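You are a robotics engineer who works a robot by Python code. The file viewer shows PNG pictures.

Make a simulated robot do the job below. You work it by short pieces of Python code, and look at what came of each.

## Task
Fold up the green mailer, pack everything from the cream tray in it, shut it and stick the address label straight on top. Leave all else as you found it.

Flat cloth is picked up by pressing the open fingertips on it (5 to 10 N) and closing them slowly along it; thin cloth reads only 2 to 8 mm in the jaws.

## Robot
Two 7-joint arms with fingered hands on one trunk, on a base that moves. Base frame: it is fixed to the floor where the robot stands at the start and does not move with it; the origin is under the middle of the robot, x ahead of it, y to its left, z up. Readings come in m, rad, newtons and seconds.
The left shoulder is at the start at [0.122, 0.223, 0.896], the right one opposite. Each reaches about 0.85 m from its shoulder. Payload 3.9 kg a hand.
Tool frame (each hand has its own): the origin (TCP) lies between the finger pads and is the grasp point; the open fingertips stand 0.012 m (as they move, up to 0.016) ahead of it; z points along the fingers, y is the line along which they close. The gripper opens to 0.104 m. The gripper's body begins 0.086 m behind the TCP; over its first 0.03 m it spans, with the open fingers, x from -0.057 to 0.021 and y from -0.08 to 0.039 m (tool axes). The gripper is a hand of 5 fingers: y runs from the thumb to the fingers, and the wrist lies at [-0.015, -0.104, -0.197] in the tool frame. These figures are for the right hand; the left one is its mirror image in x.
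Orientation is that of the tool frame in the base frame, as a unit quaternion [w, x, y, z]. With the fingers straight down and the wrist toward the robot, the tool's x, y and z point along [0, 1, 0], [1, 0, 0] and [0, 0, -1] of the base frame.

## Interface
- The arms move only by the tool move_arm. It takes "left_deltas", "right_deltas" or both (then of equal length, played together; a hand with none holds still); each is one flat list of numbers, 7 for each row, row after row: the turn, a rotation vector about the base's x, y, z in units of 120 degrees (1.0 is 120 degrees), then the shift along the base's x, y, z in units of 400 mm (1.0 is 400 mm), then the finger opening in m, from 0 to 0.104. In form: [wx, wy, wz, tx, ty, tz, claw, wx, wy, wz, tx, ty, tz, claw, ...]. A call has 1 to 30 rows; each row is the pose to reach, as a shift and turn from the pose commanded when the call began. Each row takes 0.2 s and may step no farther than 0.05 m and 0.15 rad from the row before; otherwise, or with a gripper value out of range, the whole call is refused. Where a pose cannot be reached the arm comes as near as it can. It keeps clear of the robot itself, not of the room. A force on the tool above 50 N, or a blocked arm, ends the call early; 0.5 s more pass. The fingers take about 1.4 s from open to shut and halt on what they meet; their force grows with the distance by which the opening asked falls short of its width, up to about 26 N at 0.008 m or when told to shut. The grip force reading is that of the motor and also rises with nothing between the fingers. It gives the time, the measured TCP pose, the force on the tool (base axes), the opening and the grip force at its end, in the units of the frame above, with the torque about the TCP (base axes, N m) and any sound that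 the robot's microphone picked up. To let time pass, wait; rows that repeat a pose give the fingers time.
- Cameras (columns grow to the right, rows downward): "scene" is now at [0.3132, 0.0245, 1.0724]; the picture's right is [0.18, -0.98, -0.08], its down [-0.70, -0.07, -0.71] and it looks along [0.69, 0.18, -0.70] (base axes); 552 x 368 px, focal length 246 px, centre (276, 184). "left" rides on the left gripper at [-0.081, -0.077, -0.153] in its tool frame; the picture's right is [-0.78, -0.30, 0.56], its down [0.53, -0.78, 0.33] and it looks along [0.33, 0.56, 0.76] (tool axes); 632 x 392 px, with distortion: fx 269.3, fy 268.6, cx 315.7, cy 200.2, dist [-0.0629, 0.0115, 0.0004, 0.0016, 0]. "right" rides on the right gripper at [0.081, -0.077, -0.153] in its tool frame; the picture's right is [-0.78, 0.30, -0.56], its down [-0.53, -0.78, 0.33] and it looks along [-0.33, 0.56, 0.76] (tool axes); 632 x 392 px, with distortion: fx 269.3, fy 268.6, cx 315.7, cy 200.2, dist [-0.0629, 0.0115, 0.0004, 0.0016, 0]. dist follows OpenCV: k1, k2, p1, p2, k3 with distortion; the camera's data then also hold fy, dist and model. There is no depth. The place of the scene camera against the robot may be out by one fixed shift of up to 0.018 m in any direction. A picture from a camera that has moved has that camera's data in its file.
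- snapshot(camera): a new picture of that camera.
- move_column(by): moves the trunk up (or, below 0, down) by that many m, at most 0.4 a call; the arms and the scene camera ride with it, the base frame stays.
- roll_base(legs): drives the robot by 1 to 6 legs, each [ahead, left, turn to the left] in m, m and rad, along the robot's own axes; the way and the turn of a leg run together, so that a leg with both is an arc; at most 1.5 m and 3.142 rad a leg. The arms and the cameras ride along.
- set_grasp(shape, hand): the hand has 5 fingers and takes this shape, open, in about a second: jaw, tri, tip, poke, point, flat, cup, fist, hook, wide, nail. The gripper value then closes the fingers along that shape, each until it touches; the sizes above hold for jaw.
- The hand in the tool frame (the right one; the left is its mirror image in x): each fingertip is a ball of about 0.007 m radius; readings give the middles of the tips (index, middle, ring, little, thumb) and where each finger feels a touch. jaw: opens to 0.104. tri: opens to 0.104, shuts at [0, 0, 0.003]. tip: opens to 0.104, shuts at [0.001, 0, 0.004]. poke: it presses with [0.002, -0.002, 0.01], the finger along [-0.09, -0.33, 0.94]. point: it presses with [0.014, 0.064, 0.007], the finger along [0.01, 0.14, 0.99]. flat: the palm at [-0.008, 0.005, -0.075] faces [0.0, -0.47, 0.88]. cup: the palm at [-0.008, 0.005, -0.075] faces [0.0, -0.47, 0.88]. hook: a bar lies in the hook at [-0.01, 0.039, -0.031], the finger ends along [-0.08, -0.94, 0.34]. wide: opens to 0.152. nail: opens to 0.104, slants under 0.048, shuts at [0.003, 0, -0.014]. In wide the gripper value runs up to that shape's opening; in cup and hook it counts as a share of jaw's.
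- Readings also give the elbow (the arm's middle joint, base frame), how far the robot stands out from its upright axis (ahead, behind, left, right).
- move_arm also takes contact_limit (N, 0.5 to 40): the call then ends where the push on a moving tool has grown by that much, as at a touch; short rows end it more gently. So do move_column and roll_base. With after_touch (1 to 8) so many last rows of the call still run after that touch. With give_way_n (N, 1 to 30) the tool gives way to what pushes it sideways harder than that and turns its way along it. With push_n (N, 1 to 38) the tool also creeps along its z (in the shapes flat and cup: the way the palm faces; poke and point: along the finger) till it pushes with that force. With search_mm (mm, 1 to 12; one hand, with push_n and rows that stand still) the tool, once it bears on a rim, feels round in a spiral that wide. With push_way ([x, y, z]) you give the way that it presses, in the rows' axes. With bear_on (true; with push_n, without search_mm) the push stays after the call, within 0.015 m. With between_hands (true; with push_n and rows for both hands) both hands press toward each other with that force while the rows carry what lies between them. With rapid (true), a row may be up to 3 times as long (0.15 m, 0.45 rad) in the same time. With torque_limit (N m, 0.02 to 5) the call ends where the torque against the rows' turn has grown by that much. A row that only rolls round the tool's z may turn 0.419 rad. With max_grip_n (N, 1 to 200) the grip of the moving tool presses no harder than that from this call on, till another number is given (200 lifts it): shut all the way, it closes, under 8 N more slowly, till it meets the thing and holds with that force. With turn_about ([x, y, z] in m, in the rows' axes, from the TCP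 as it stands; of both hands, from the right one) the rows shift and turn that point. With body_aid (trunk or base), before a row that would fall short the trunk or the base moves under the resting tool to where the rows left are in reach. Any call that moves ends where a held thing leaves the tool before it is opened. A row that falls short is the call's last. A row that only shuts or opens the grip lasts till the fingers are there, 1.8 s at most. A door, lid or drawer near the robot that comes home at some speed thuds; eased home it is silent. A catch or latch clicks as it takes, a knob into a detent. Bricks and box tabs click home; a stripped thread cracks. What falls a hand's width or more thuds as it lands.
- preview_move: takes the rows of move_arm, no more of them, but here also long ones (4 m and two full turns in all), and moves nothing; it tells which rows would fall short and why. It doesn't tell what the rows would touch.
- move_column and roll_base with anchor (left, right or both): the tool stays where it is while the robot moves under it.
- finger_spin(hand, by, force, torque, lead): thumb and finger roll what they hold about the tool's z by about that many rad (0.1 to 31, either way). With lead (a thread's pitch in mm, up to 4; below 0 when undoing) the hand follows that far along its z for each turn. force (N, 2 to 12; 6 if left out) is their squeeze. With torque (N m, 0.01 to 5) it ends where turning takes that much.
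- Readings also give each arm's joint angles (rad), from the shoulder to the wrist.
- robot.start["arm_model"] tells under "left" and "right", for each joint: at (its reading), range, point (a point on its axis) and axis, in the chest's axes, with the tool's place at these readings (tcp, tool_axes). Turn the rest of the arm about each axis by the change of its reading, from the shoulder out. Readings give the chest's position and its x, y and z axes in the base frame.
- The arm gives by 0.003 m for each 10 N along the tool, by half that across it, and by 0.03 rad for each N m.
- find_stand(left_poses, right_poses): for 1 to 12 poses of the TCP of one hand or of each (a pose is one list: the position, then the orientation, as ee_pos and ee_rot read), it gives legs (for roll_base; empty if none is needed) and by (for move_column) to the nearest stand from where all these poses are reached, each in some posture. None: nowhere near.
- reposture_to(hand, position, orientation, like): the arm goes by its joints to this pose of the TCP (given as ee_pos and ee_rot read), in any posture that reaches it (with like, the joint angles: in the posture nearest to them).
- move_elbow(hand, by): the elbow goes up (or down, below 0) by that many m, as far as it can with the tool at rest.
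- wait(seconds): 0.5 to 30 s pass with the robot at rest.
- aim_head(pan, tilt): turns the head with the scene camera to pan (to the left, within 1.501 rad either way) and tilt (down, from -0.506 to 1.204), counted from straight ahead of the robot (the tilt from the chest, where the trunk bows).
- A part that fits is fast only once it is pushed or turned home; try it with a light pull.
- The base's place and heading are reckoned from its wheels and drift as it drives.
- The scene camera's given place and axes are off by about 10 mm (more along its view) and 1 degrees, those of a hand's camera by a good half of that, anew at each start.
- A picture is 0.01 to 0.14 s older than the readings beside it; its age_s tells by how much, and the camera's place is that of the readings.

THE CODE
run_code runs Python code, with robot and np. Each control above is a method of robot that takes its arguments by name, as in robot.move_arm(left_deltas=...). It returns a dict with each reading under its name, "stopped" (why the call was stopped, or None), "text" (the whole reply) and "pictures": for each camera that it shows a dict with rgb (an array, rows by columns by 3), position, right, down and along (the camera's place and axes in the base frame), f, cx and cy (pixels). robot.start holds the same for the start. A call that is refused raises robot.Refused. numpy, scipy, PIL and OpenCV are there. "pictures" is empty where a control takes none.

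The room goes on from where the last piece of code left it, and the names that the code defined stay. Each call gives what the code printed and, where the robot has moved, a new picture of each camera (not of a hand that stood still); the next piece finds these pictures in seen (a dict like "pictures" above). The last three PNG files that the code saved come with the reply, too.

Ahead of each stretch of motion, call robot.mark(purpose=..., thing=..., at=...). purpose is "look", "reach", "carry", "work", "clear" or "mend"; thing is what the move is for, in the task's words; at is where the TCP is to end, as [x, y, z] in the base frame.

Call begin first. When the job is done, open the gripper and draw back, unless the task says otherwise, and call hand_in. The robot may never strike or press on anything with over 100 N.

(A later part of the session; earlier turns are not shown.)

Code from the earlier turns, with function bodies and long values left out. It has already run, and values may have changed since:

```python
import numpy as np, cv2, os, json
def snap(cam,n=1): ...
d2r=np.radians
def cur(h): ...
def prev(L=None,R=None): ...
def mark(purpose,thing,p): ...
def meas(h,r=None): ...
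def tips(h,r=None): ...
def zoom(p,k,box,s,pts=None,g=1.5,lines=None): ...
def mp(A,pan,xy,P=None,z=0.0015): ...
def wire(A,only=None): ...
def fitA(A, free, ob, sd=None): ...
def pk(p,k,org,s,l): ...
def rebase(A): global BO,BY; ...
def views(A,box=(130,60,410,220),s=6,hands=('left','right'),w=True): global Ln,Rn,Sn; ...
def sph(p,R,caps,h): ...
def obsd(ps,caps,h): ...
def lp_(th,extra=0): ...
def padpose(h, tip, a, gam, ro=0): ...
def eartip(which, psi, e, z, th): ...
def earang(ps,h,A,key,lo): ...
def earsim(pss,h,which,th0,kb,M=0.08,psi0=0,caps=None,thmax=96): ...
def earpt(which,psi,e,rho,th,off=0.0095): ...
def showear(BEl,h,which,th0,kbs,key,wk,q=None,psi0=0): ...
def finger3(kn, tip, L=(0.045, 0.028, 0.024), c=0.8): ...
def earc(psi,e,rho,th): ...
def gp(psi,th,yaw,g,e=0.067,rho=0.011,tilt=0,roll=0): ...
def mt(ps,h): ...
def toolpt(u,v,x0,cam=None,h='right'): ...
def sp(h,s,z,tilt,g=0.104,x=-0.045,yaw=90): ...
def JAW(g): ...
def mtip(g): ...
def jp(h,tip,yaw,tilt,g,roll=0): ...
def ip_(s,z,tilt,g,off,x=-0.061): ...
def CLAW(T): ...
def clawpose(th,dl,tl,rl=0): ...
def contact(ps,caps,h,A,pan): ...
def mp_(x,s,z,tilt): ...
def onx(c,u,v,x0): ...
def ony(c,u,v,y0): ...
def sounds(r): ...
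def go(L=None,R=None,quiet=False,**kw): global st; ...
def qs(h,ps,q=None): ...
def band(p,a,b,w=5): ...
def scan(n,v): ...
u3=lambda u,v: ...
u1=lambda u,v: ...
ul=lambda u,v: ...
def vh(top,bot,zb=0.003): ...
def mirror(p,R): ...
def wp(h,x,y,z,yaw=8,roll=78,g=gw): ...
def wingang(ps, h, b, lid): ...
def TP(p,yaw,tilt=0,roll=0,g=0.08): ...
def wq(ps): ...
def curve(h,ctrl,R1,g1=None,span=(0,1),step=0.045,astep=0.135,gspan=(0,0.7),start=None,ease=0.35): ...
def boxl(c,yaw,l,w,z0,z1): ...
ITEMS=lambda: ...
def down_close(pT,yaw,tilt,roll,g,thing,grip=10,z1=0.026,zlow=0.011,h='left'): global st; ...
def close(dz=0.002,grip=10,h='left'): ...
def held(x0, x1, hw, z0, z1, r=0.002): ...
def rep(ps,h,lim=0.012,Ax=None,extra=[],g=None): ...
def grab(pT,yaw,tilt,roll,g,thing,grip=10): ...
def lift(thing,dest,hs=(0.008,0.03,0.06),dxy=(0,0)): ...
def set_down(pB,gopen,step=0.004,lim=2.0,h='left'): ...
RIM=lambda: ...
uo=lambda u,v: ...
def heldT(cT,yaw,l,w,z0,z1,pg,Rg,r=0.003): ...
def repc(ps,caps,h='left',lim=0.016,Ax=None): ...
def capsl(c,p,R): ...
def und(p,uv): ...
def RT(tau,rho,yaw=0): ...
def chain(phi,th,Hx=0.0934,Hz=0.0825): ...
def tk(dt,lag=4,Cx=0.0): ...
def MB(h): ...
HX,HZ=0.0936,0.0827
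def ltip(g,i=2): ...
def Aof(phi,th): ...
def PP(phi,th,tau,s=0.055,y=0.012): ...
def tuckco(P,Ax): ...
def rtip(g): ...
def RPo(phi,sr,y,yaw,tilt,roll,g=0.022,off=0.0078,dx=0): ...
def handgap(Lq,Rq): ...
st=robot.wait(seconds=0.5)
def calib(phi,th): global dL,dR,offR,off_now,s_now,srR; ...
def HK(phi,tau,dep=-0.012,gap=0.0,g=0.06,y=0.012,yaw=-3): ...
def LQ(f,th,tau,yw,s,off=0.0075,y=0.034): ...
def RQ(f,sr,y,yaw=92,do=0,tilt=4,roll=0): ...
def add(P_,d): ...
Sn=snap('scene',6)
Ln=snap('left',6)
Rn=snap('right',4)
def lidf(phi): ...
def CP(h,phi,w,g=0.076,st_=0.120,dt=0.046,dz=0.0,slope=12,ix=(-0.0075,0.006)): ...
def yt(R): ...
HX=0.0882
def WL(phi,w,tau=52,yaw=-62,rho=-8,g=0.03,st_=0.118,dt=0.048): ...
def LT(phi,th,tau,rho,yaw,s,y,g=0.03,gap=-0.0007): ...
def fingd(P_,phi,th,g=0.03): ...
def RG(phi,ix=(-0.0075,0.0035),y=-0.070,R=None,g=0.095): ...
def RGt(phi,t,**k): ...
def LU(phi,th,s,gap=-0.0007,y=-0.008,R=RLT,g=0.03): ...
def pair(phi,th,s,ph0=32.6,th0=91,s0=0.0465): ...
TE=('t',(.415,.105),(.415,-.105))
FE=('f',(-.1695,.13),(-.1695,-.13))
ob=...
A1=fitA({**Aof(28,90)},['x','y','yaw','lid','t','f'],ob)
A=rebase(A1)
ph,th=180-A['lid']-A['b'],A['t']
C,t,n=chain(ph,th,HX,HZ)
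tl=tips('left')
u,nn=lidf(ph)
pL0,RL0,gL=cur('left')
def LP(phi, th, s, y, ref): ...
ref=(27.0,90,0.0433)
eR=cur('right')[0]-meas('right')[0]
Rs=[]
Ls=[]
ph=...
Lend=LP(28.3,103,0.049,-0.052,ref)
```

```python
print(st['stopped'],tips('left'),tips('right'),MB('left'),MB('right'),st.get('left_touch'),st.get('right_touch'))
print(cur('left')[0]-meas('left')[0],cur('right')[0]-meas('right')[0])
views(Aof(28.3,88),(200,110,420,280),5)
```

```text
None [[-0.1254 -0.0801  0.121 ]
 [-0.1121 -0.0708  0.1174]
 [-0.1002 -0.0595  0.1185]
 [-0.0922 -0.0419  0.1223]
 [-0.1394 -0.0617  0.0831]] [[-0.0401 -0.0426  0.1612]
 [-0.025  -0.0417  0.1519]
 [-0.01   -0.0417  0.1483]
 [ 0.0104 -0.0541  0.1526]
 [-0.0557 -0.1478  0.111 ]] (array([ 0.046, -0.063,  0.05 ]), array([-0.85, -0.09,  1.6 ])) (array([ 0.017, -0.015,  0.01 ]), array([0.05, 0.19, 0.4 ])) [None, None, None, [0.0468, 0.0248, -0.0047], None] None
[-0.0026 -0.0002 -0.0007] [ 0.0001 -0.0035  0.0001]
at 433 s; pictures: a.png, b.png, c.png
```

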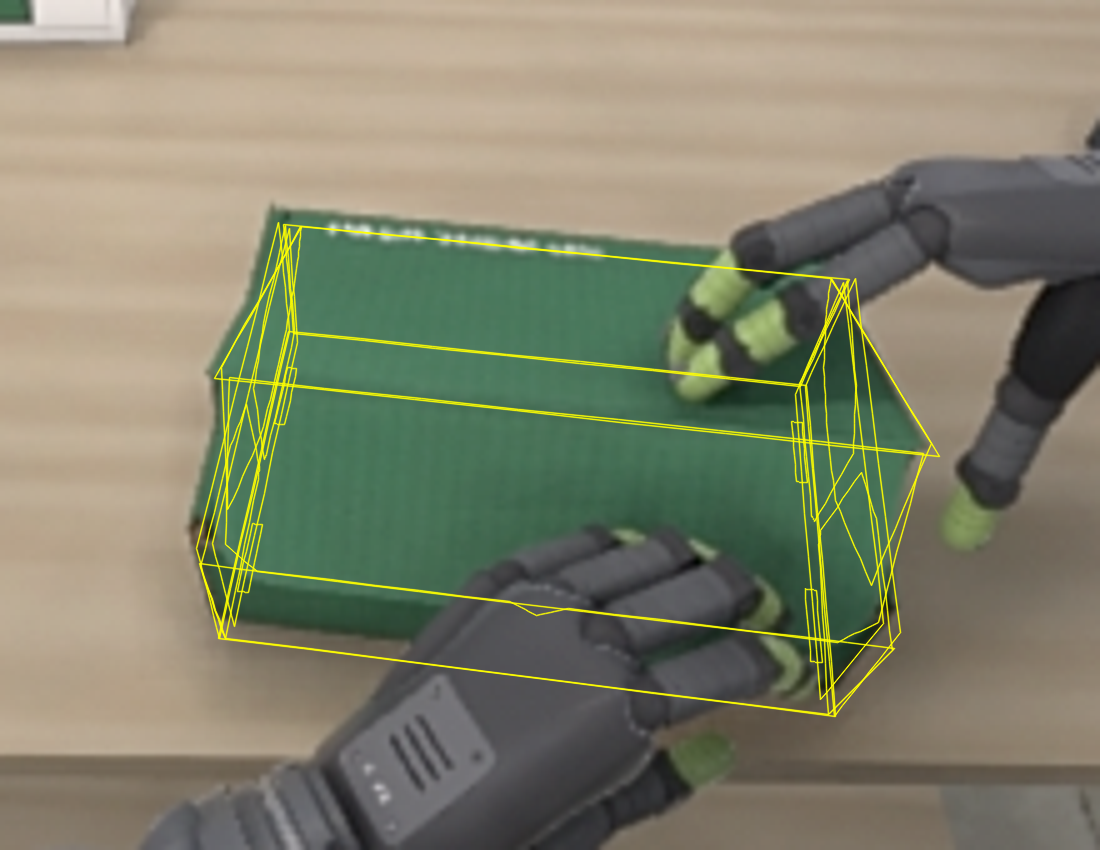

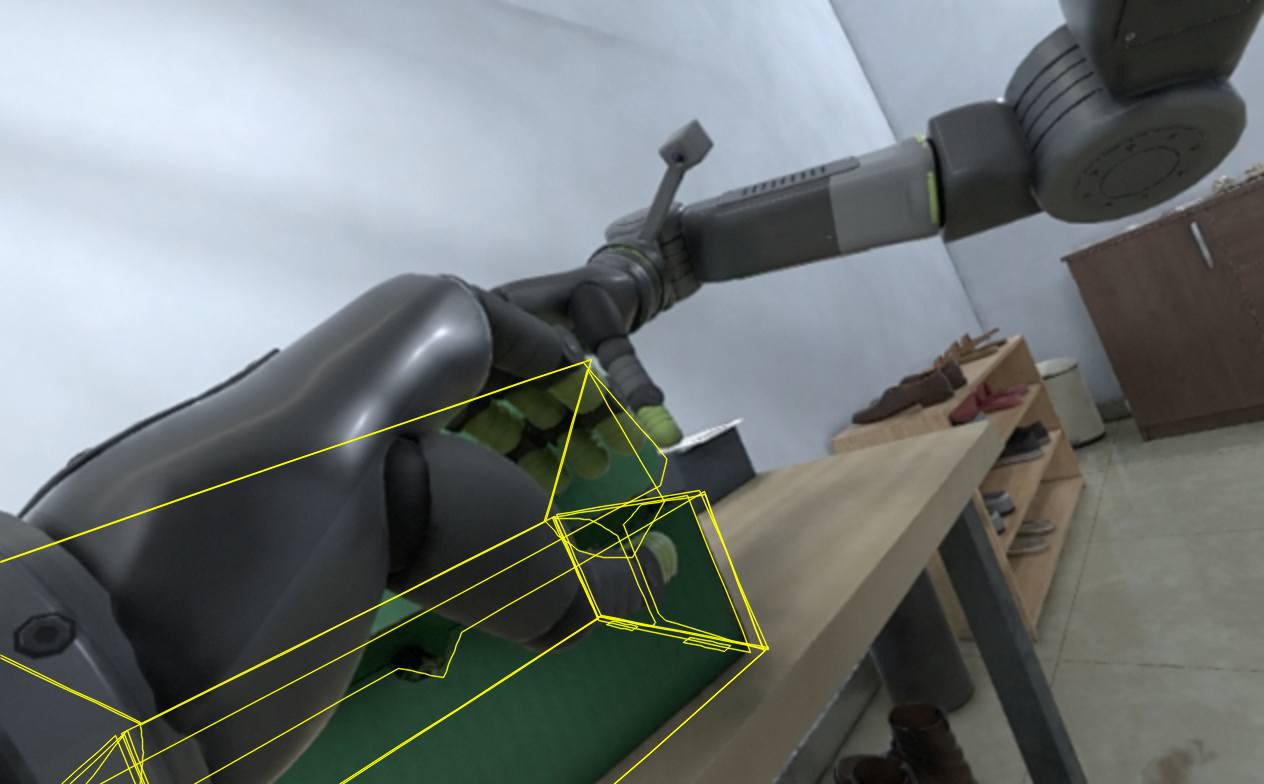

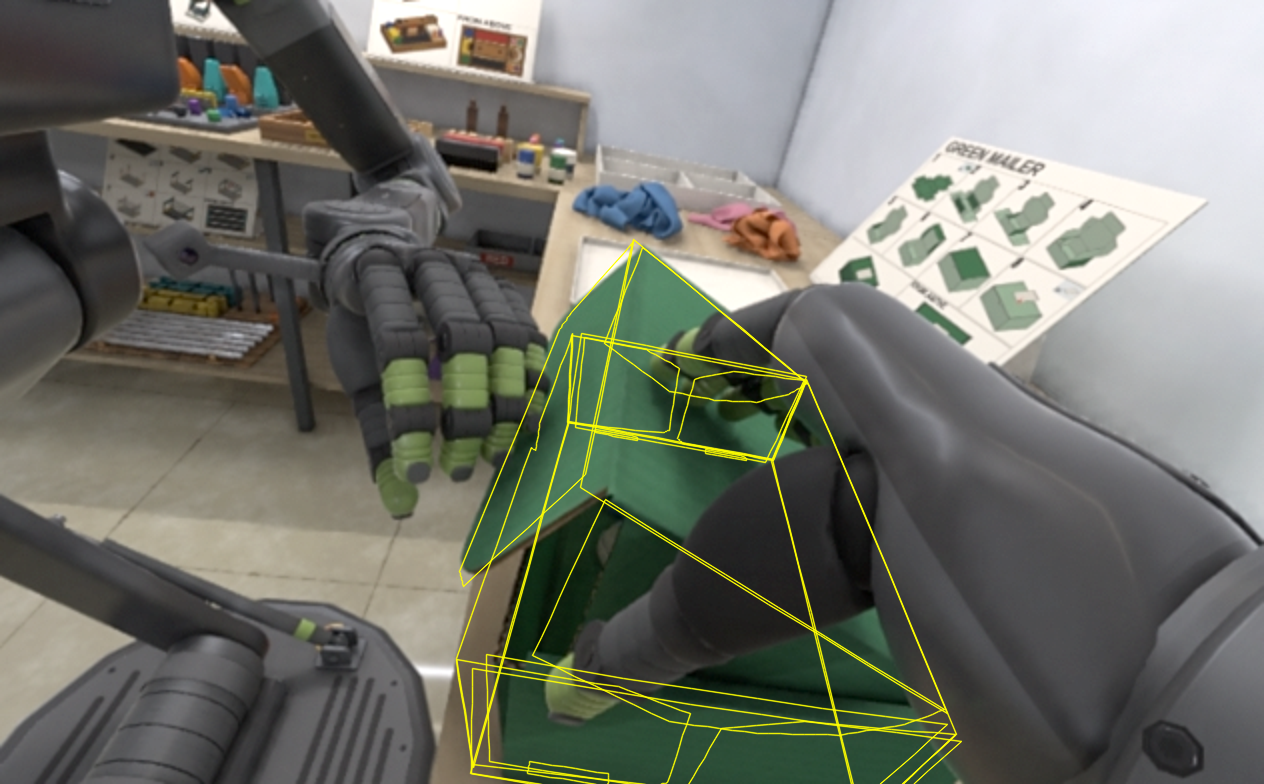

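```python
zoom(Sn,'scene',(225,140,395,270),7,None,1.5).save('a.png')
zoom(Rn,'right',(200,110,480,392),4,None,1.7).save('b.png')
zoom(Ln,'left',(120,150,440,392),4,None,1.9).save('c.png')
```

```text
at 433 s; pictures: a.png, b.png, c.png
```

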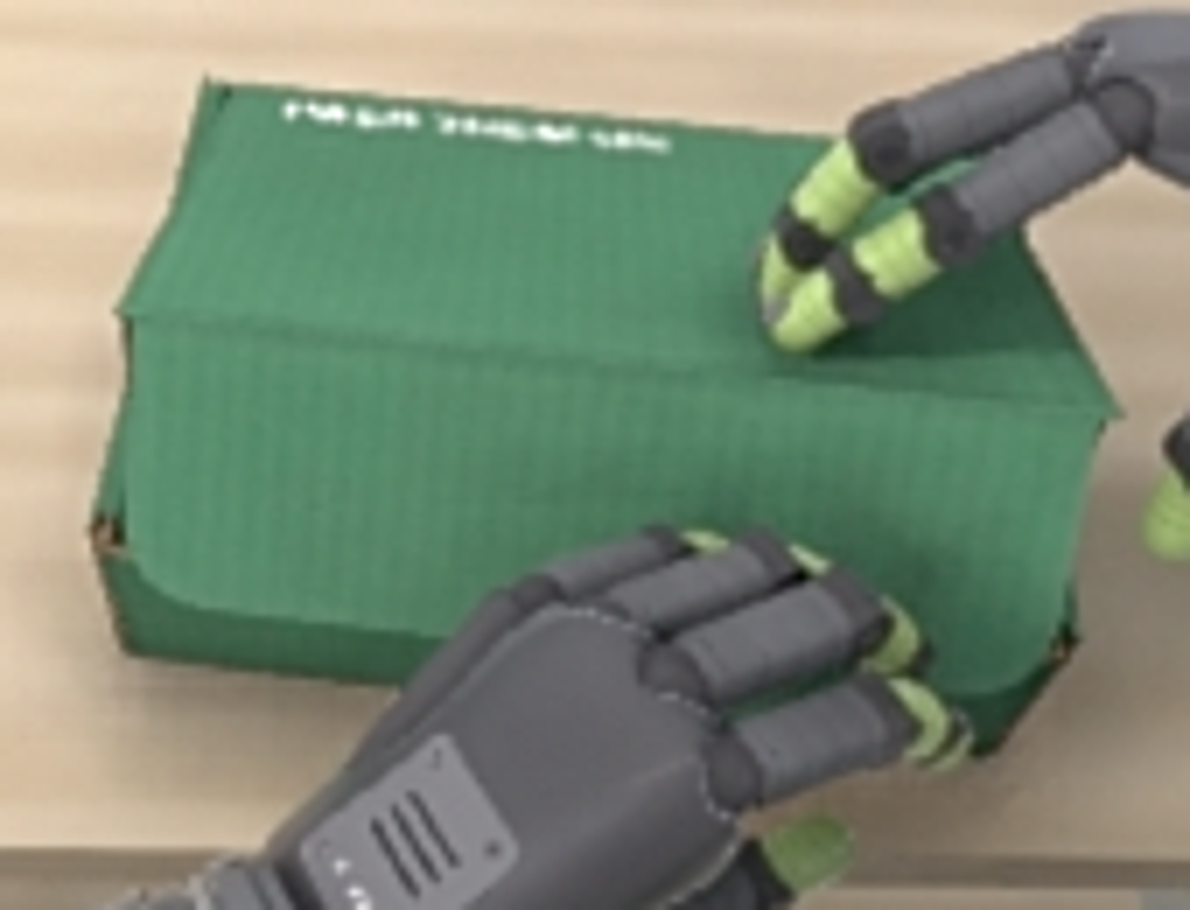

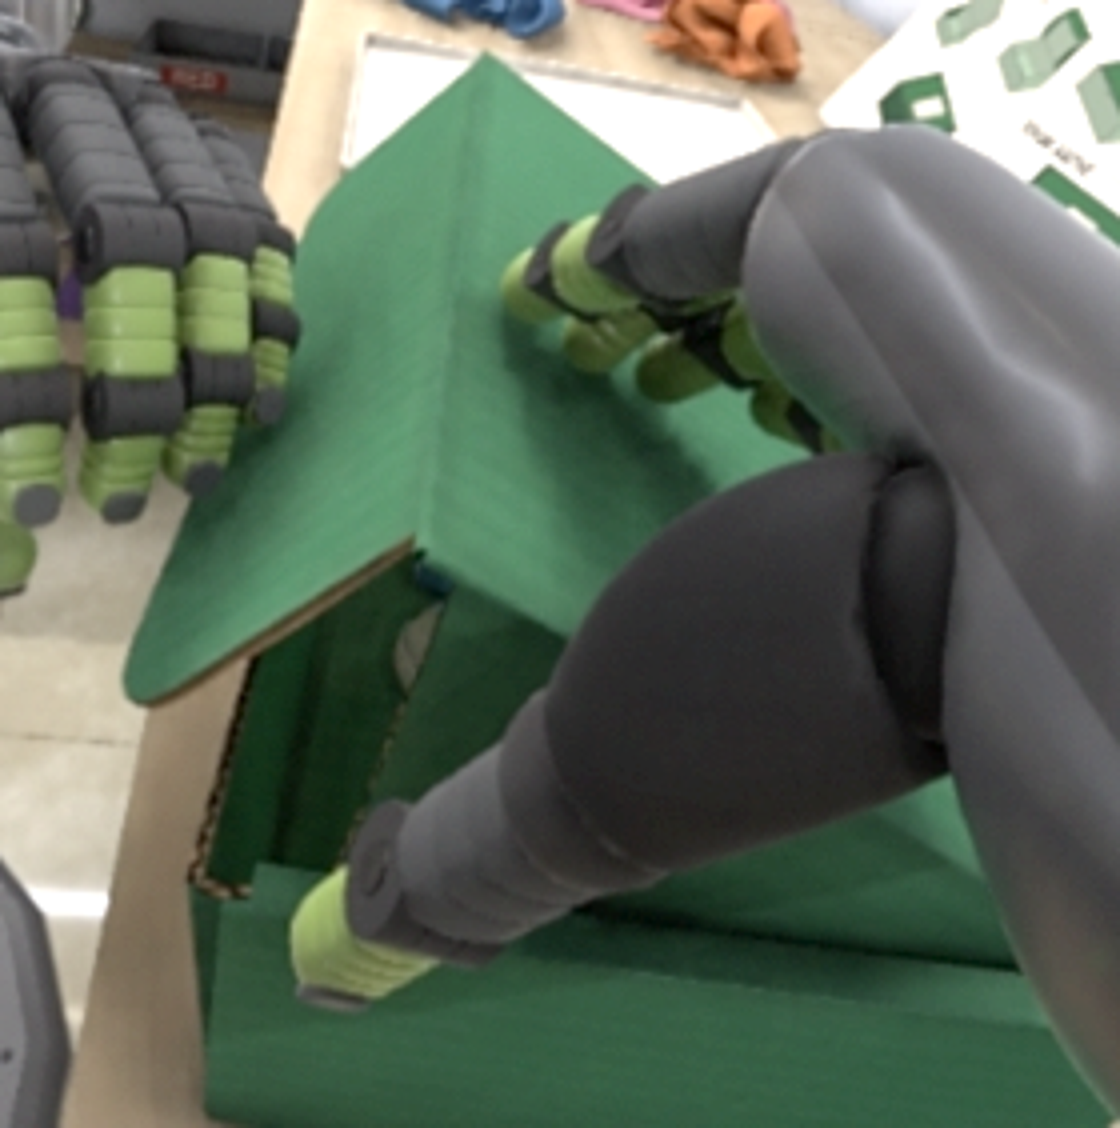

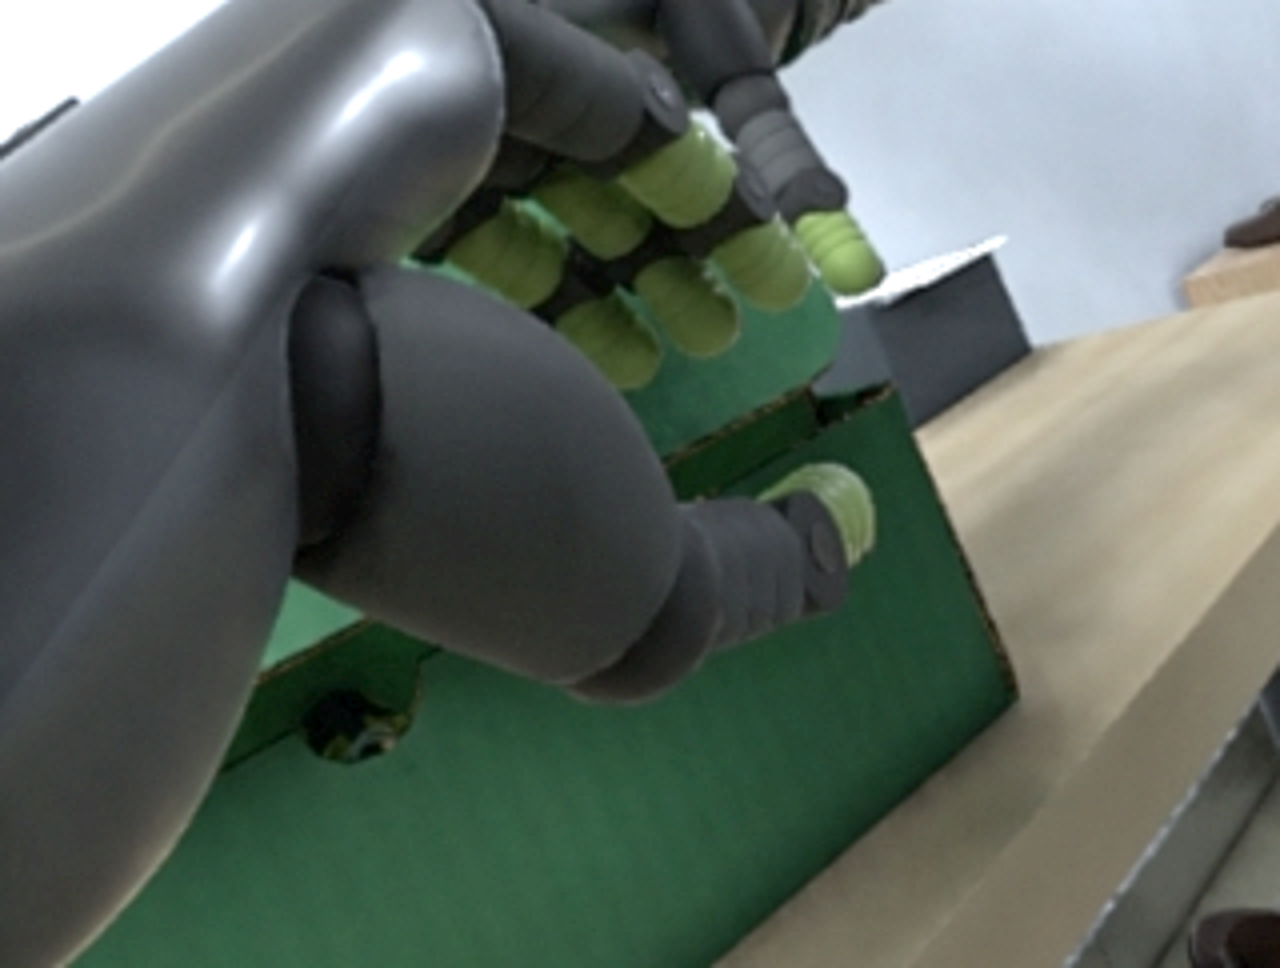

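```python
ob=pk(Sn,'scene',(225,140),7,[(115,313,'lid',(.338,.122)),(1126,416,'lid',(.338,-.122)),(208,79,'b',(.169,.13)),(992,755,'base',(-.087,-.133)),(124,652,'base',(-.087,.133)),(230,616)+TE,(430,640)+TE,(980,694)+TE,(108,549)+FE,(1060,652)+FE])
ob+=pk(Rn,'right',(200,110),4,[(422,548,'lid',(.338,-.122)),(487,52,'lid',(.338,.122)),(205,1114,'base',(-.087,-.133)),(185,512)+TE,(140,640)+TE,(250,665)+FE,(200,860)+FE])
ob+=pk(Ln,'left',(120,150),4,[(1019,696,'base',(-.087,-.133)),(265,678)+TE,(670,463)+TE,(795,392)+TE,(235,770)+FE,(435,655)+FE,(885,390)+FE])
A1=fitA({**Aof(28,75)},['x','y','yaw','lid','t','f'],ob)
print('phi',180-A1['lid']-A1['b'])
A=rebase(A1)
ph,th=180-A['lid']-A['b'],A['t']
C,t,n=chain(ph,th,HX,HZ);tl=tips('left');print('left s,off',[(round((p-C)@t,4),round((p-C)@n,4)) for p in tl]);print('tip',C+0.077*t,'front top',mp(A,'f',(-.1695,.1)),mp(A,'t',(.415,0)))
u,nn=lidf(ph);print('right sr,off',[(round((p-[HX,0,HZ])@u,4),round((p-[HX,0,HZ])@nn,4)) for p in tips('right')])
print(tips('left'),tips('right'))
print(st['right_joint angles'],[j['range'] for j in robot.start['arm_model']['right']['joints']] if 'joints' in robot.start['arm_model']['right'] else robot.start['arm_model']['right'])
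```

```text
{'x': 0.0096, 'y': 0.0039, 'yaw': 0.8667, 'lid': 63.678, 't': 77.5519, 'f': 86.3364} res [ 0.8  0.2 -1.6 -0.9  0.5  1.1 -1.2 -0.   0.5  1.2  1.3  1.6  0.8 -0.1  0.2 -0.1  2.7 -2.   0.8 -1.5 -2.5  0.8 -0.4  0.1 -0.4 -0.6 -0.3  0.7  1.
  0.3  0.8  0.5 -0.8]
phi 26.322000000000003
box in table frame [-0.091  -0.0181  0.    ] -6.18
left s,off [(np.float64(0.0743), np.float64(0.034)), (np.float64(0.0687), np.float64(0.0212)), (np.float64(0.0602), np.float64(0.0125)), (np.float64(0.0521), np.float64(0.0084)), (np.float64(0.1124), np.float64(0.0209))]
tip [-0.1115  0.      0.0976] front top [-0.0918  0.1     0.0834] [-0.1123  0.      0.0976]
right sr,off [(np.float64(0.159), np.float64(0.0089)), (np.float64(0.1414), np.float64(0.0073)), (np.float64(0.1263), np.float64(0.0107)), (np.float64(0.1102), np.float64(0.0235)), (np.float64(0.1522), np.float64(-0.0437))]
[[-0.1363 -0.0819  0.121 ]
 [-0.1228 -0.0728  0.1174]
 [-0.1108 -0.0617  0.1185]
 [-0.1025 -0.0443  0.1223]
 [-0.15   -0.0633  0.0831]] [[-0.0504 -0.0458  0.1612]
 [-0.0353 -0.0451  0.1519]
 [-0.0203 -0.0453  0.1483]
 [-0.0001 -0.058   0.1526]
 [-0.0676 -0.1507  0.111 ]]
[0.658, 0.885, -0.51, 1.7, 2.143, -1.388, -0.695] {'at': [2.65168, 0.7772, -1.12678, 1.80537, -1.43833, 2.01306, -2.07991], 'range': [[-1.15192, 2.96706], [-0.40143, 2.56563], [-2.56563, 2.56563], [0.03491, 2.51327], [-2.86234, 2.86234], [-2.00713, 2.00713], [-3.00197, 3.00197]], 'point': [[0.0369, -0.1536, -0.0003], [0.0369, -0.2231, -0.0003], [0.0696, -0.292, 0.0617], [0.1444, -0.44, 0.2214], [0.1352, -0.3742, 0.2946], [0.1025, -0.212, 0.4166], [0.1506, -0.212, 0.3897]], 'axis': [[0.0, -1.0, 0.0], [0.8839, 0.0, -0.4677], [0.3334, -0.7013, 0.6301], [-0.9391, -0.3062, 0.1561], [-0.1587, 0.7892, 0.5934], [-0.4262, 0.4873, -0.7621], [0.8728, 0.0001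, -0.4881]], 'slides': [False, False, False, False, False, False, False], 'tcp': [0.2777, -0.197, 0.2782], 'tool_axes': [[-0.0001, 1.0, 0.0], [0.9151, 0.0001, 0.4033], [0.4033, 0.0, -0.9151]]}
at 433 s; pictures: none, as the robot has not moved
```

```python
pL0,RL0,gL=cur('left');pR0,RR0,gR=cur('right')
eR=cur('right')[0]-meas('right')[0];eL=cur('left')[0]-meas('left')[0];print(eR,eL)
ref=(26.3,77.5,0.052)
Rm=meas('right')[1];mid=np.array(st['right_fingertips'])[1]
def RM(phi,sr,off=0.0075,y=-0.045,R=None):
    # right pose by the measured middle fingertip
    u,n=lidf(phi);R=RR0 if R is None else R
    dR=R@RR0.T
    return np.array([HX,y,HZ])+sr*u+off*n-(dR@Rm)@mid+eR,R,gR
Rs=[RM(27.6,0.125),RM(28,0.10)]
Ls=[(pL0,RL0,gL)]*2
for ph,th,s in ((27.2,81,0.052),(28,85,0.0515),(28,90,0.0495),(28,95,0.0475),(28,99.5,0.046),(28,103.5,0.0445)):
    Ls.append(LP(ph,th,s,0,ref));Rs.append(Rs[-1])
# make up for the left arm's present offset
for i in range(2,len(Ls)): Ls[i]=(Ls[i][0]-eL*np.array([1,0,1])*(i-1)/6,Ls[i][1],Ls[i][2])
print([p[0].round(4) for p in Rs[:2]]);print([p[0].round(4) for p in Ls])
rep(Rs[1:2],'right',0.012,Aof(28,88));rep(Ls[-1:],'left',0.012,Aof(28,103.5));print(handgap(Ls[-1],Rs[-1]))
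mark('work','tuck flap of the green mailer',Ls[-1][0])
go(L=Ls,R=Rs,quiet=True)
def stat():
    print(st['stopped']);print(tips('left'));print(tips('right'));print(MB('left'),MB('right'),st.get('left_touch'),st.get('right_touch'))
    print('cmd-meas',cur('left')[0]-meas('left')[0],cur('right')[0]-meas('right')[0])
stat()
views(Aof(28,102),(200,110,420,280),5)
```

```text
[ 0.     -0.0035  0.0001] [-0.0026 -0.0002 -0.0007]
[array([-0.039 , -0.1031,  0.1319]), array([-0.0164, -0.1031,  0.1209])]
[array([-0.1449, -0.0693,  0.1028]), array([-0.1449, -0.0693,  0.1028]), array([-0.1416, -0.0693,  0.1036]), array([-0.1376, -0.0693,  0.1043]), array([-0.1327, -0.0693,  0.1033]), array([-0.1279, -0.0693,  0.1029]), array([-0.1237, -0.0693,  0.1025]), array([-0.1199, -0.0693,  0.1027])]
1 rows; near {'lid': (0.3, 5.9, 0)}
1 rows; near {'t': (0.5, 11.9, 0)}
(0.06, np.float64(11.9), np.float64(2.9))
!! off right 0.0049 0.004
None
[[-0.1163 -0.0832  0.1226]
 [-0.1029 -0.0741  0.1189]
 [-0.0908 -0.0629  0.12  ]
 [-0.0817 -0.0457  0.1219]
 [-0.1309 -0.0656  0.0842]]
[[-0.008  -0.0465  0.1461]
 [ 0.0066 -0.0438  0.1366]
 [ 0.0219 -0.0453  0.1322]
 [ 0.0417 -0.0575  0.1373]
 [-0.0258 -0.1505  0.0945]]
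(array([ 0.002, -0.032,  0.1  ]), array([-3.38,  0.91, -0.2 ])) (array([ 0.097, -0.026, -0.1  ]), array([ 1.77, -1.1 ,  2.9 ])) [None, None, None, [0.048, 0.0239, -0.0047], None] [[0.0062, 0.0561, 0.0077], [-0.0114, 0.0576, 0.009], None, None, None]
cmd-meas [ 0.0025  0.0012 -0.0024] [-0.0033 -0.0036  0.0007]
at 435 s; pictures: scene, right, left, a.png, b.png, c.png
```

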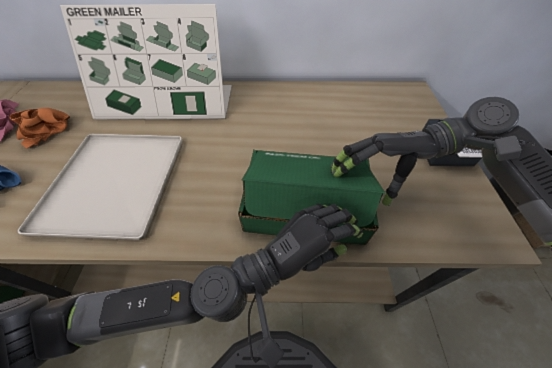

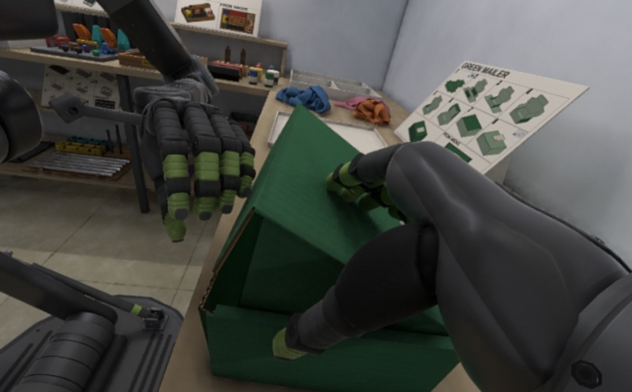

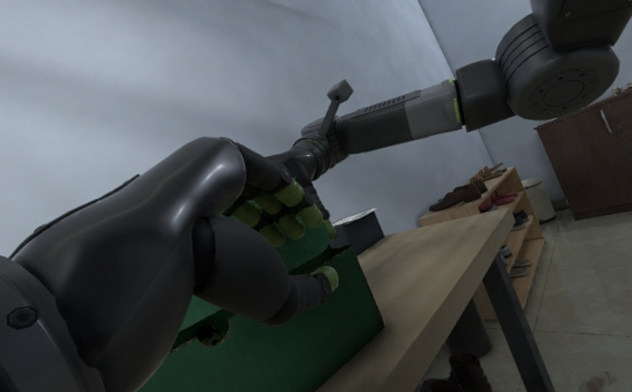

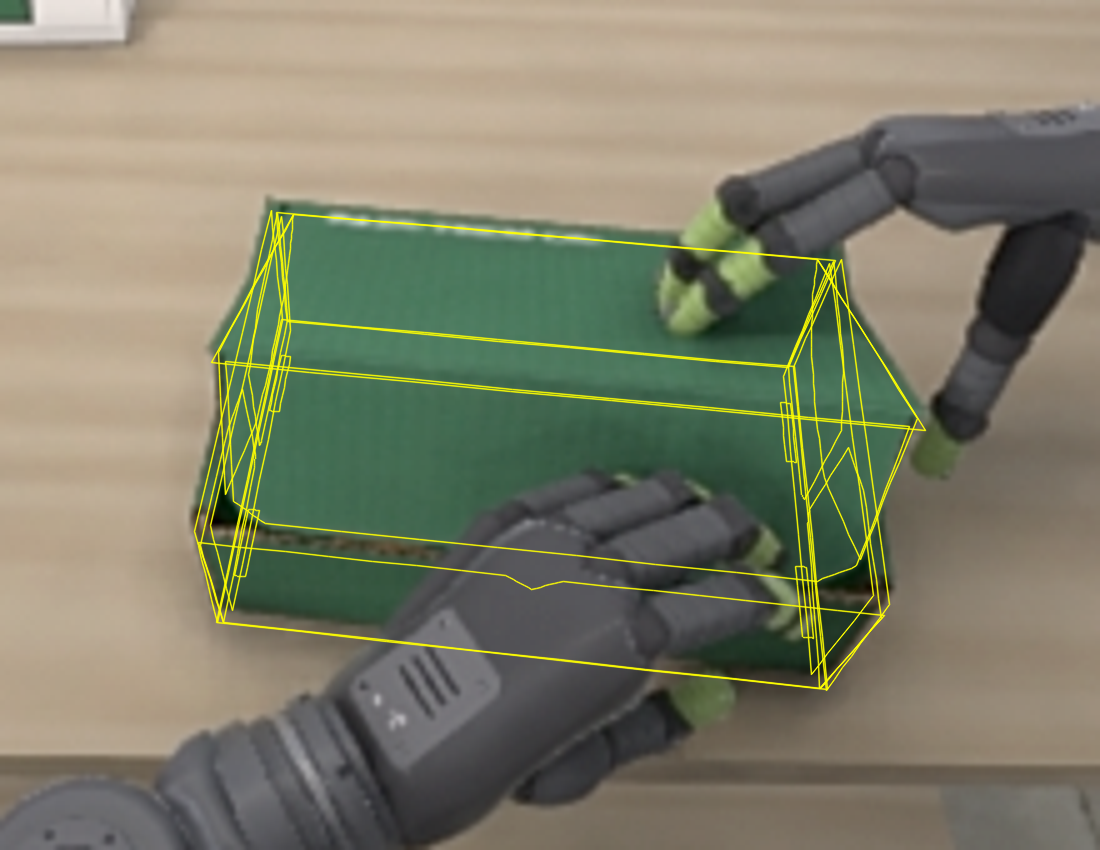

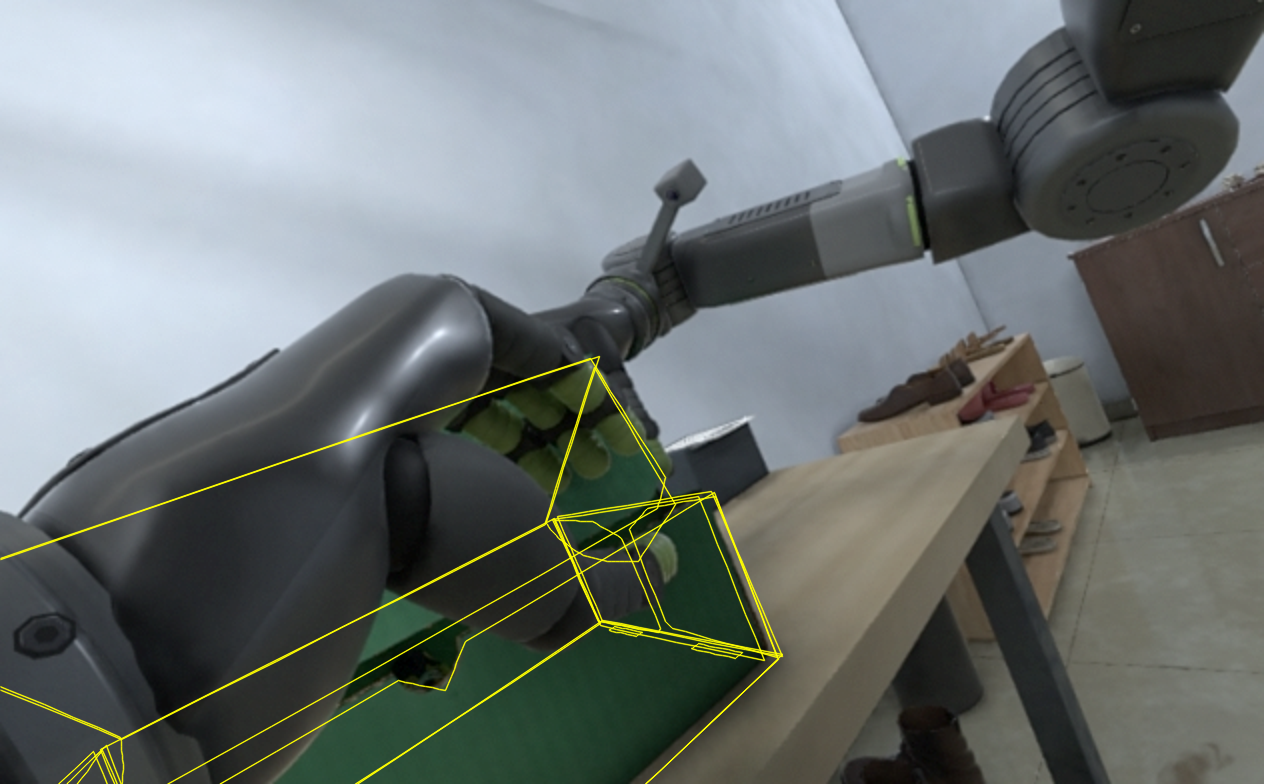

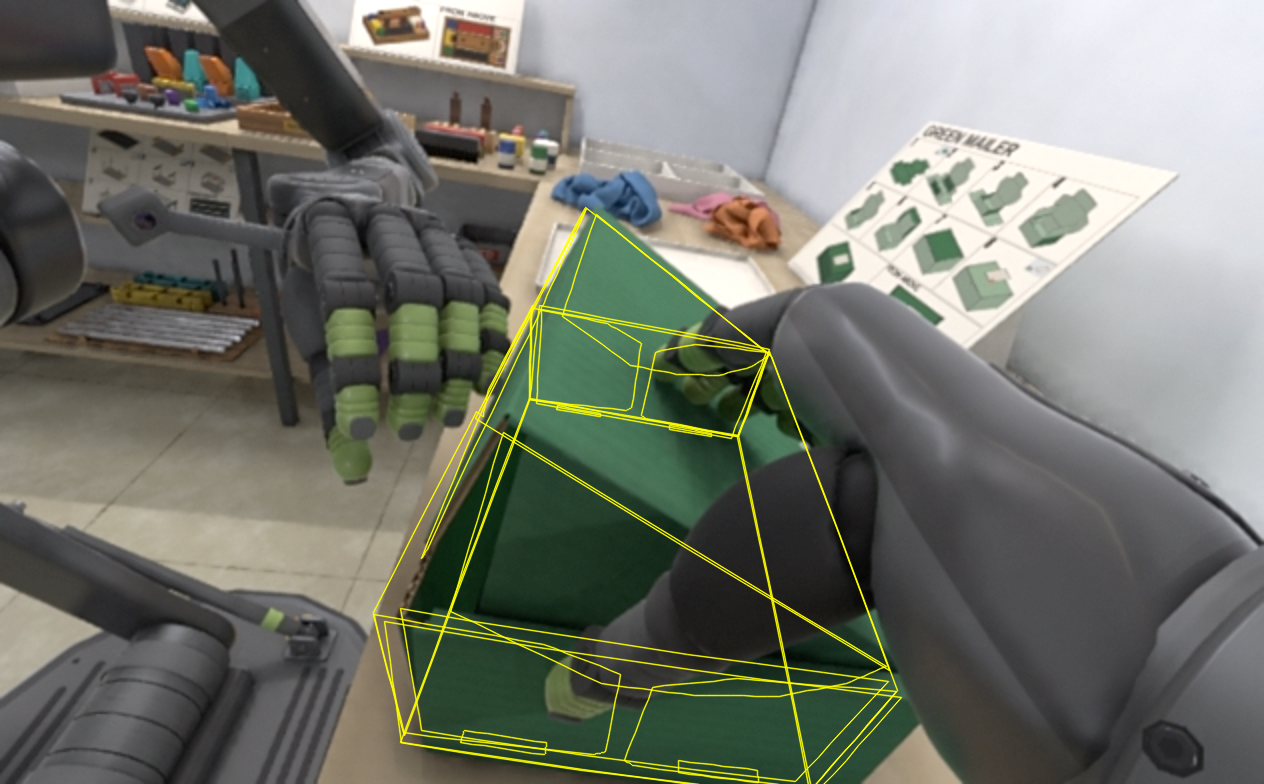

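```python
zoom(Sn,'scene',(225,140,395,270),7,None,1.5).save('a.png')
zoom(Rn,'right',(180,90,480,392),4,None,1.9).save('b.png')
zoom(Ln,'left',(120,150,440,392),4,None,2.1).save('c.png')
```

```text
at 435 s; pictures: a.png, b.png, c.png
```

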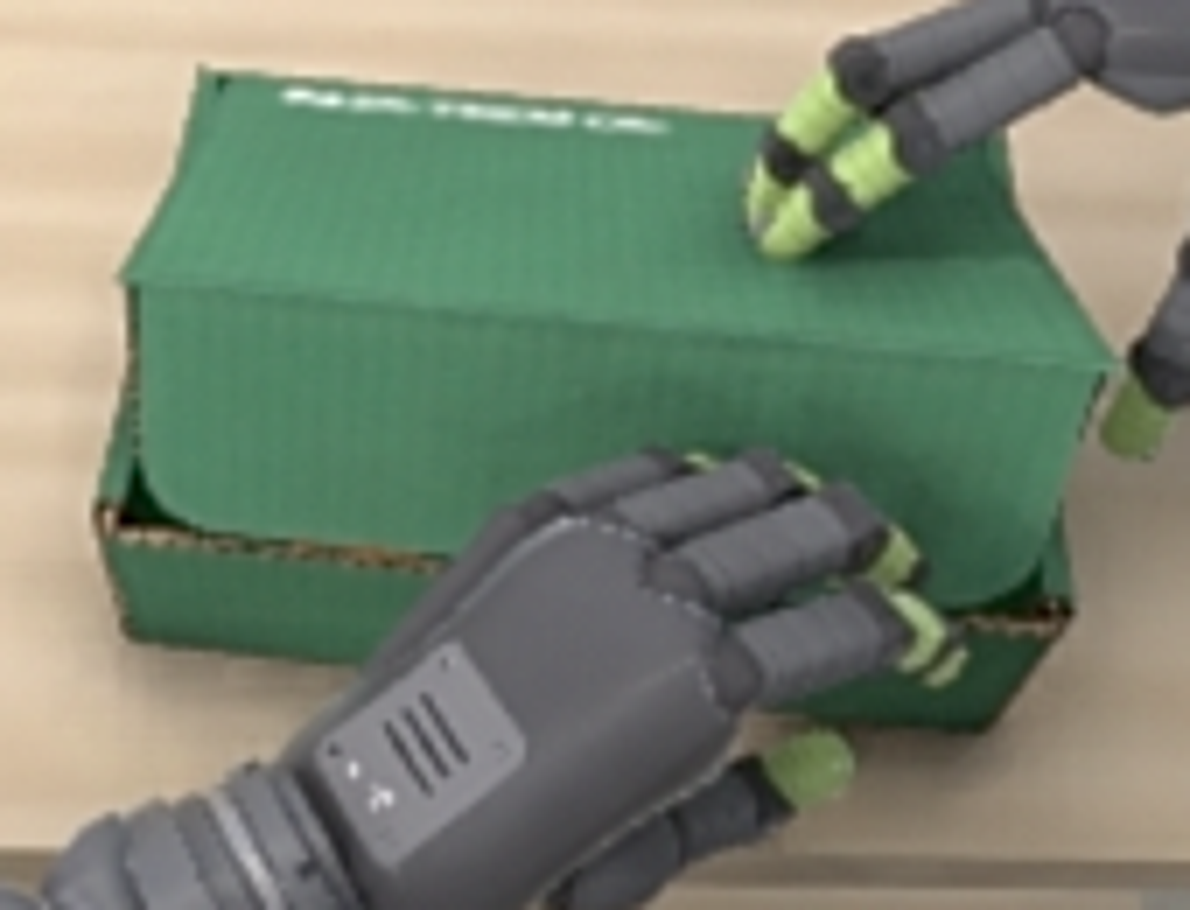

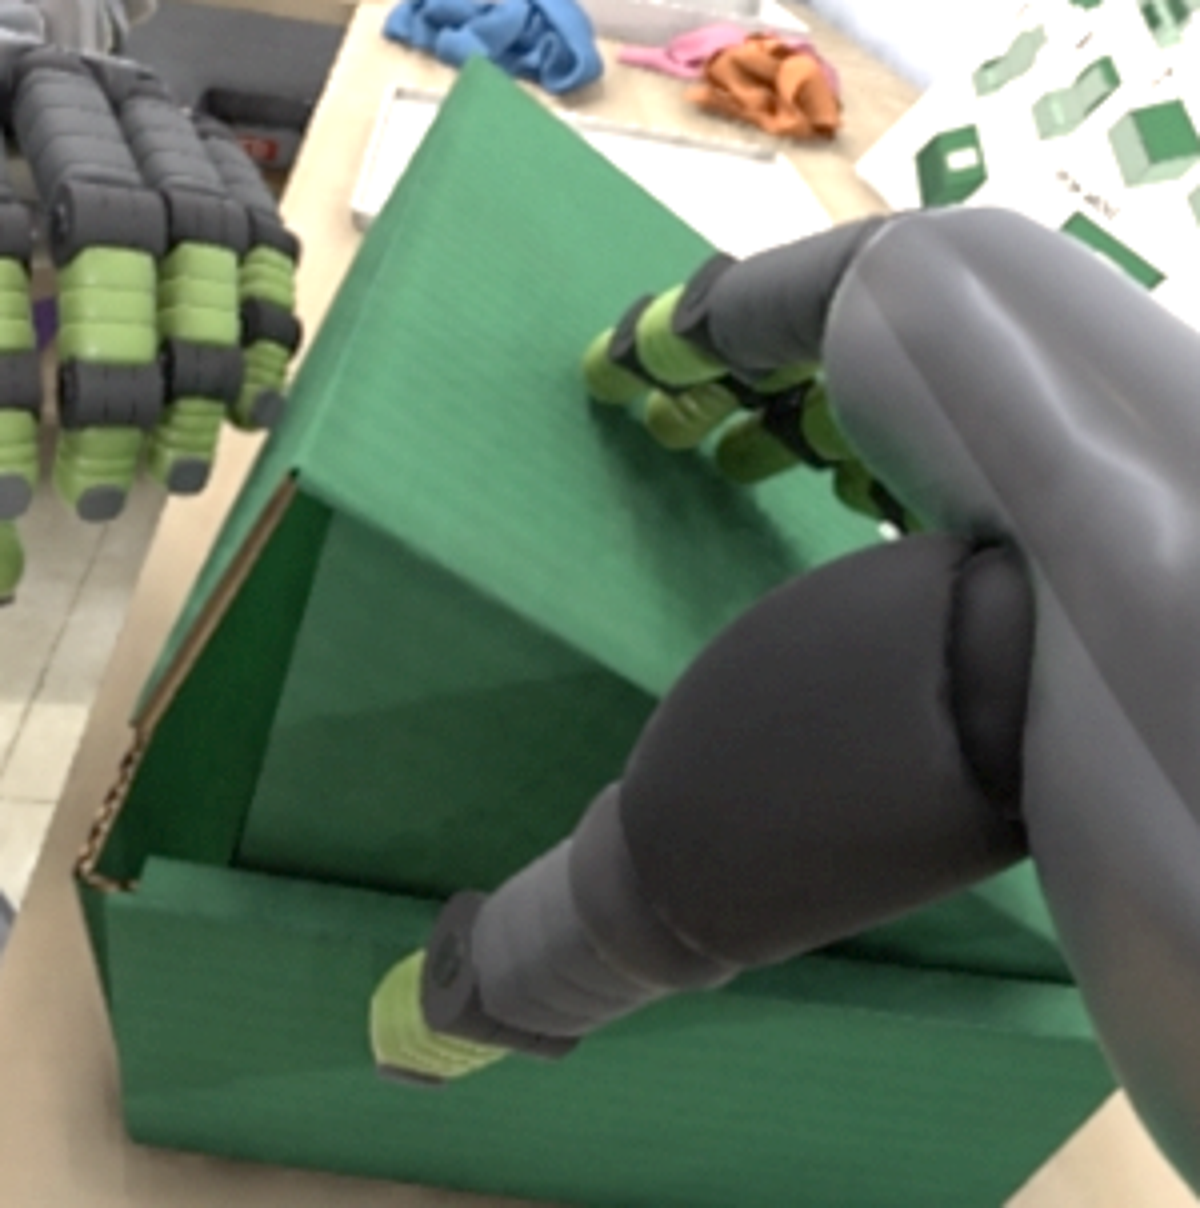

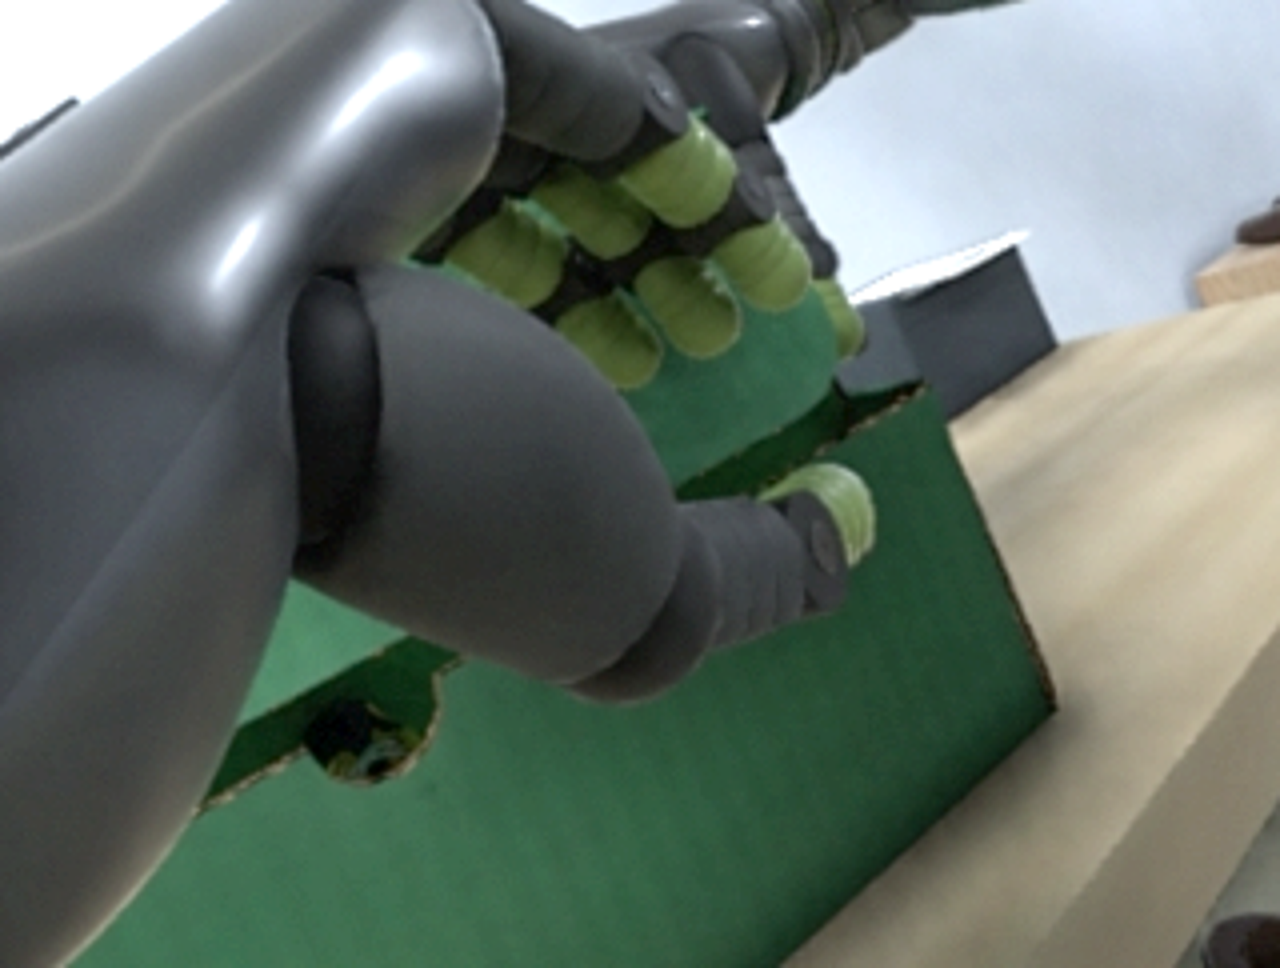

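```python
ob=pk(Sn,'scene',(225,140),7,[(116,277,'lid',(.338,.122)),(1122,362,'lid',(.338,-.122)),(203,68,'b',(.169,.13)),(985,732,'base',(-.087,-.133)),(124,636,'base',(-.087,.133)),(230,533)+TE,(430,553)+TE,(960,606)+TE,(150,537)+FE,(430,565)+FE,(1030,627)+FE])
ob+=pk(Rn,'right',(180,90),4,[(297,473,'lid',(.338,-.122)),(476,55,'lid',(.338,.122)),(127,1140,'base',(-.087,-.133)),(128,770)+FE,(88,858)+FE])
ob+=pk(Ln,'left',(120,150),4,[(1058,710,'base',(-.087,-.133)),(245,724)+TE,(400,640)+TE,(680,486)+TE,(780,430)+TE,(235,790)+FE,(452,662)+FE,(915,390)+FE])
A1=fitA({**Aof(28,95)},['x','y','yaw','lid','t','f'],ob)
print('phi',180-A1['lid']-A1['b'])
def geo():
    global ph,th
    ph,th=180-A['lid']-A['b'],A['t']
    C,t,n=chain(ph,th,HX,HZ);tl=tips('left');print('left s,off',[(float(round((p-C)@t,4)),float(round((p-C)@n,4))) for p in tl]);print('front top',mp(A,'f',(-.1695,.1)),'tuck tip',mp(A,'t',(.415,0)))
    u,nn=lidf(ph);print('right sr,off',[(float(round((p-[HX,0,HZ])@u,4)),float(round((p-[HX,0,HZ])@nn,4))) for p in tips('right')])
A=rebase(A1);geo();print(tips('left'),tips('right'))
```

```text
{'x': 0.0072, 'y': 0.0012, 'yaw': 0.4713, 'lid': 61.7548, 't': 94.0616, 'f': 86.71} res [ 1.  -0.2 -1.3  0.   0.9  0.9 -0.8 -0.2  0.9  1.1  0.4  0.5  0.7  0.6  0.7  1.1  0.3  1.9 -1.   0.2 -1.1 -2.7 -0.1  0.  -0.  -1.   0.1  0.3  0.7
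  0.7 -0.8 -1.2 -0.9]
phi 28.245199999999997
box in table frame [-0.0837 -0.0177  0.    ] -5.71
left s,off [(0.0626, 0.0415), (0.0604, 0.0277), (0.0544, 0.0171), (0.0489, 0.0094), (0.1035, 0.039)]
front top [-0.0912  0.1     0.0834] tuck tip [-0.093   0.      0.0925]
right sr,off [(0.1214, 0.0067), (0.1041, 0.0052), (0.0885, 0.0086), (0.0736, 0.0224), (0.1135, -0.0475)]
[[-0.1241 -0.0834  0.1226]
 [-0.1107 -0.0744  0.1189]
 [-0.0985 -0.0633  0.12  ]
 [-0.0893 -0.0462  0.1219]
 [-0.1387 -0.0657  0.0842]] [[-0.0156 -0.0475  0.1461]
 [-0.001  -0.045   0.1366]
 [ 0.0143 -0.0467  0.1322]
 [ 0.034  -0.059   0.1373]
 [-0.0343 -0.1514  0.0945]]
at 435 s; pictures: none, as the robot has not moved
```

```python
pL0,RL0,gL=cur('left');pR0,RR0,gR=cur('right')
Ls=[(pL0+np.array([0.0085,0,0.0005])*f,RL0,gL) for f in (0.25,0.6,1.0)]
Rs=[(pR0+np.array([-0.0035,0,-0.0015])*f,RR0,gR) for f in (0.5,0.8,1.0)]
mark('work','tuck flap of the green mailer',Ls[-1][0])
go(L=Ls,R=Rs,quiet=True)
stat()
Sn=snap('scene',3);Ln=snap('left',2);Rn=snap('right',2)
ln=wire(Aof(27.2,103),['f','t','lid','base'])
zoom(Sn,'scene',(225,140,395,270),7,None,1.5,ln).save('a.png')
zoom(Rn,'right',(180,90,480,392),4,None,1.9).save('b.png')
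zoom(Ln,'left',(120,150,440,392),4,None,2.1).save('c.png')
```

```text
None
[[-0.1147 -0.0824  0.1201]
 [-0.1013 -0.0734  0.1164]
 [-0.0891 -0.0623  0.1175]
 [-0.0818 -0.0438  0.1209]
 [-0.1292 -0.0647  0.0817]]
[[-0.021  -0.0505  0.1429]
 [-0.0057 -0.0473  0.1356]
 [ 0.0098 -0.048   0.132 ]
 [ 0.0314 -0.0608  0.1369]
 [-0.039  -0.1525  0.0939]]
(array([-0.008, -0.029,  0.11 ]), array([-4.46, -0.73, -0.7 ])) (array([ 0.127,  0.047, -0.15 ]), array([2.2 , 2.29, 4.6 ])) [None, None, None, [0.0477, 0.0262, -0.0086], None] [[0.0054, 0.0549, 0.0084], [-0.0114, 0.0567, 0.0082], None, None, None]
cmd-meas [0.0015 0.0002 0.0006] [-0.0022 -0.0023 -0.0004]
at 437 s; pictures: scene, right, left, a.png, b.png, c.png
```

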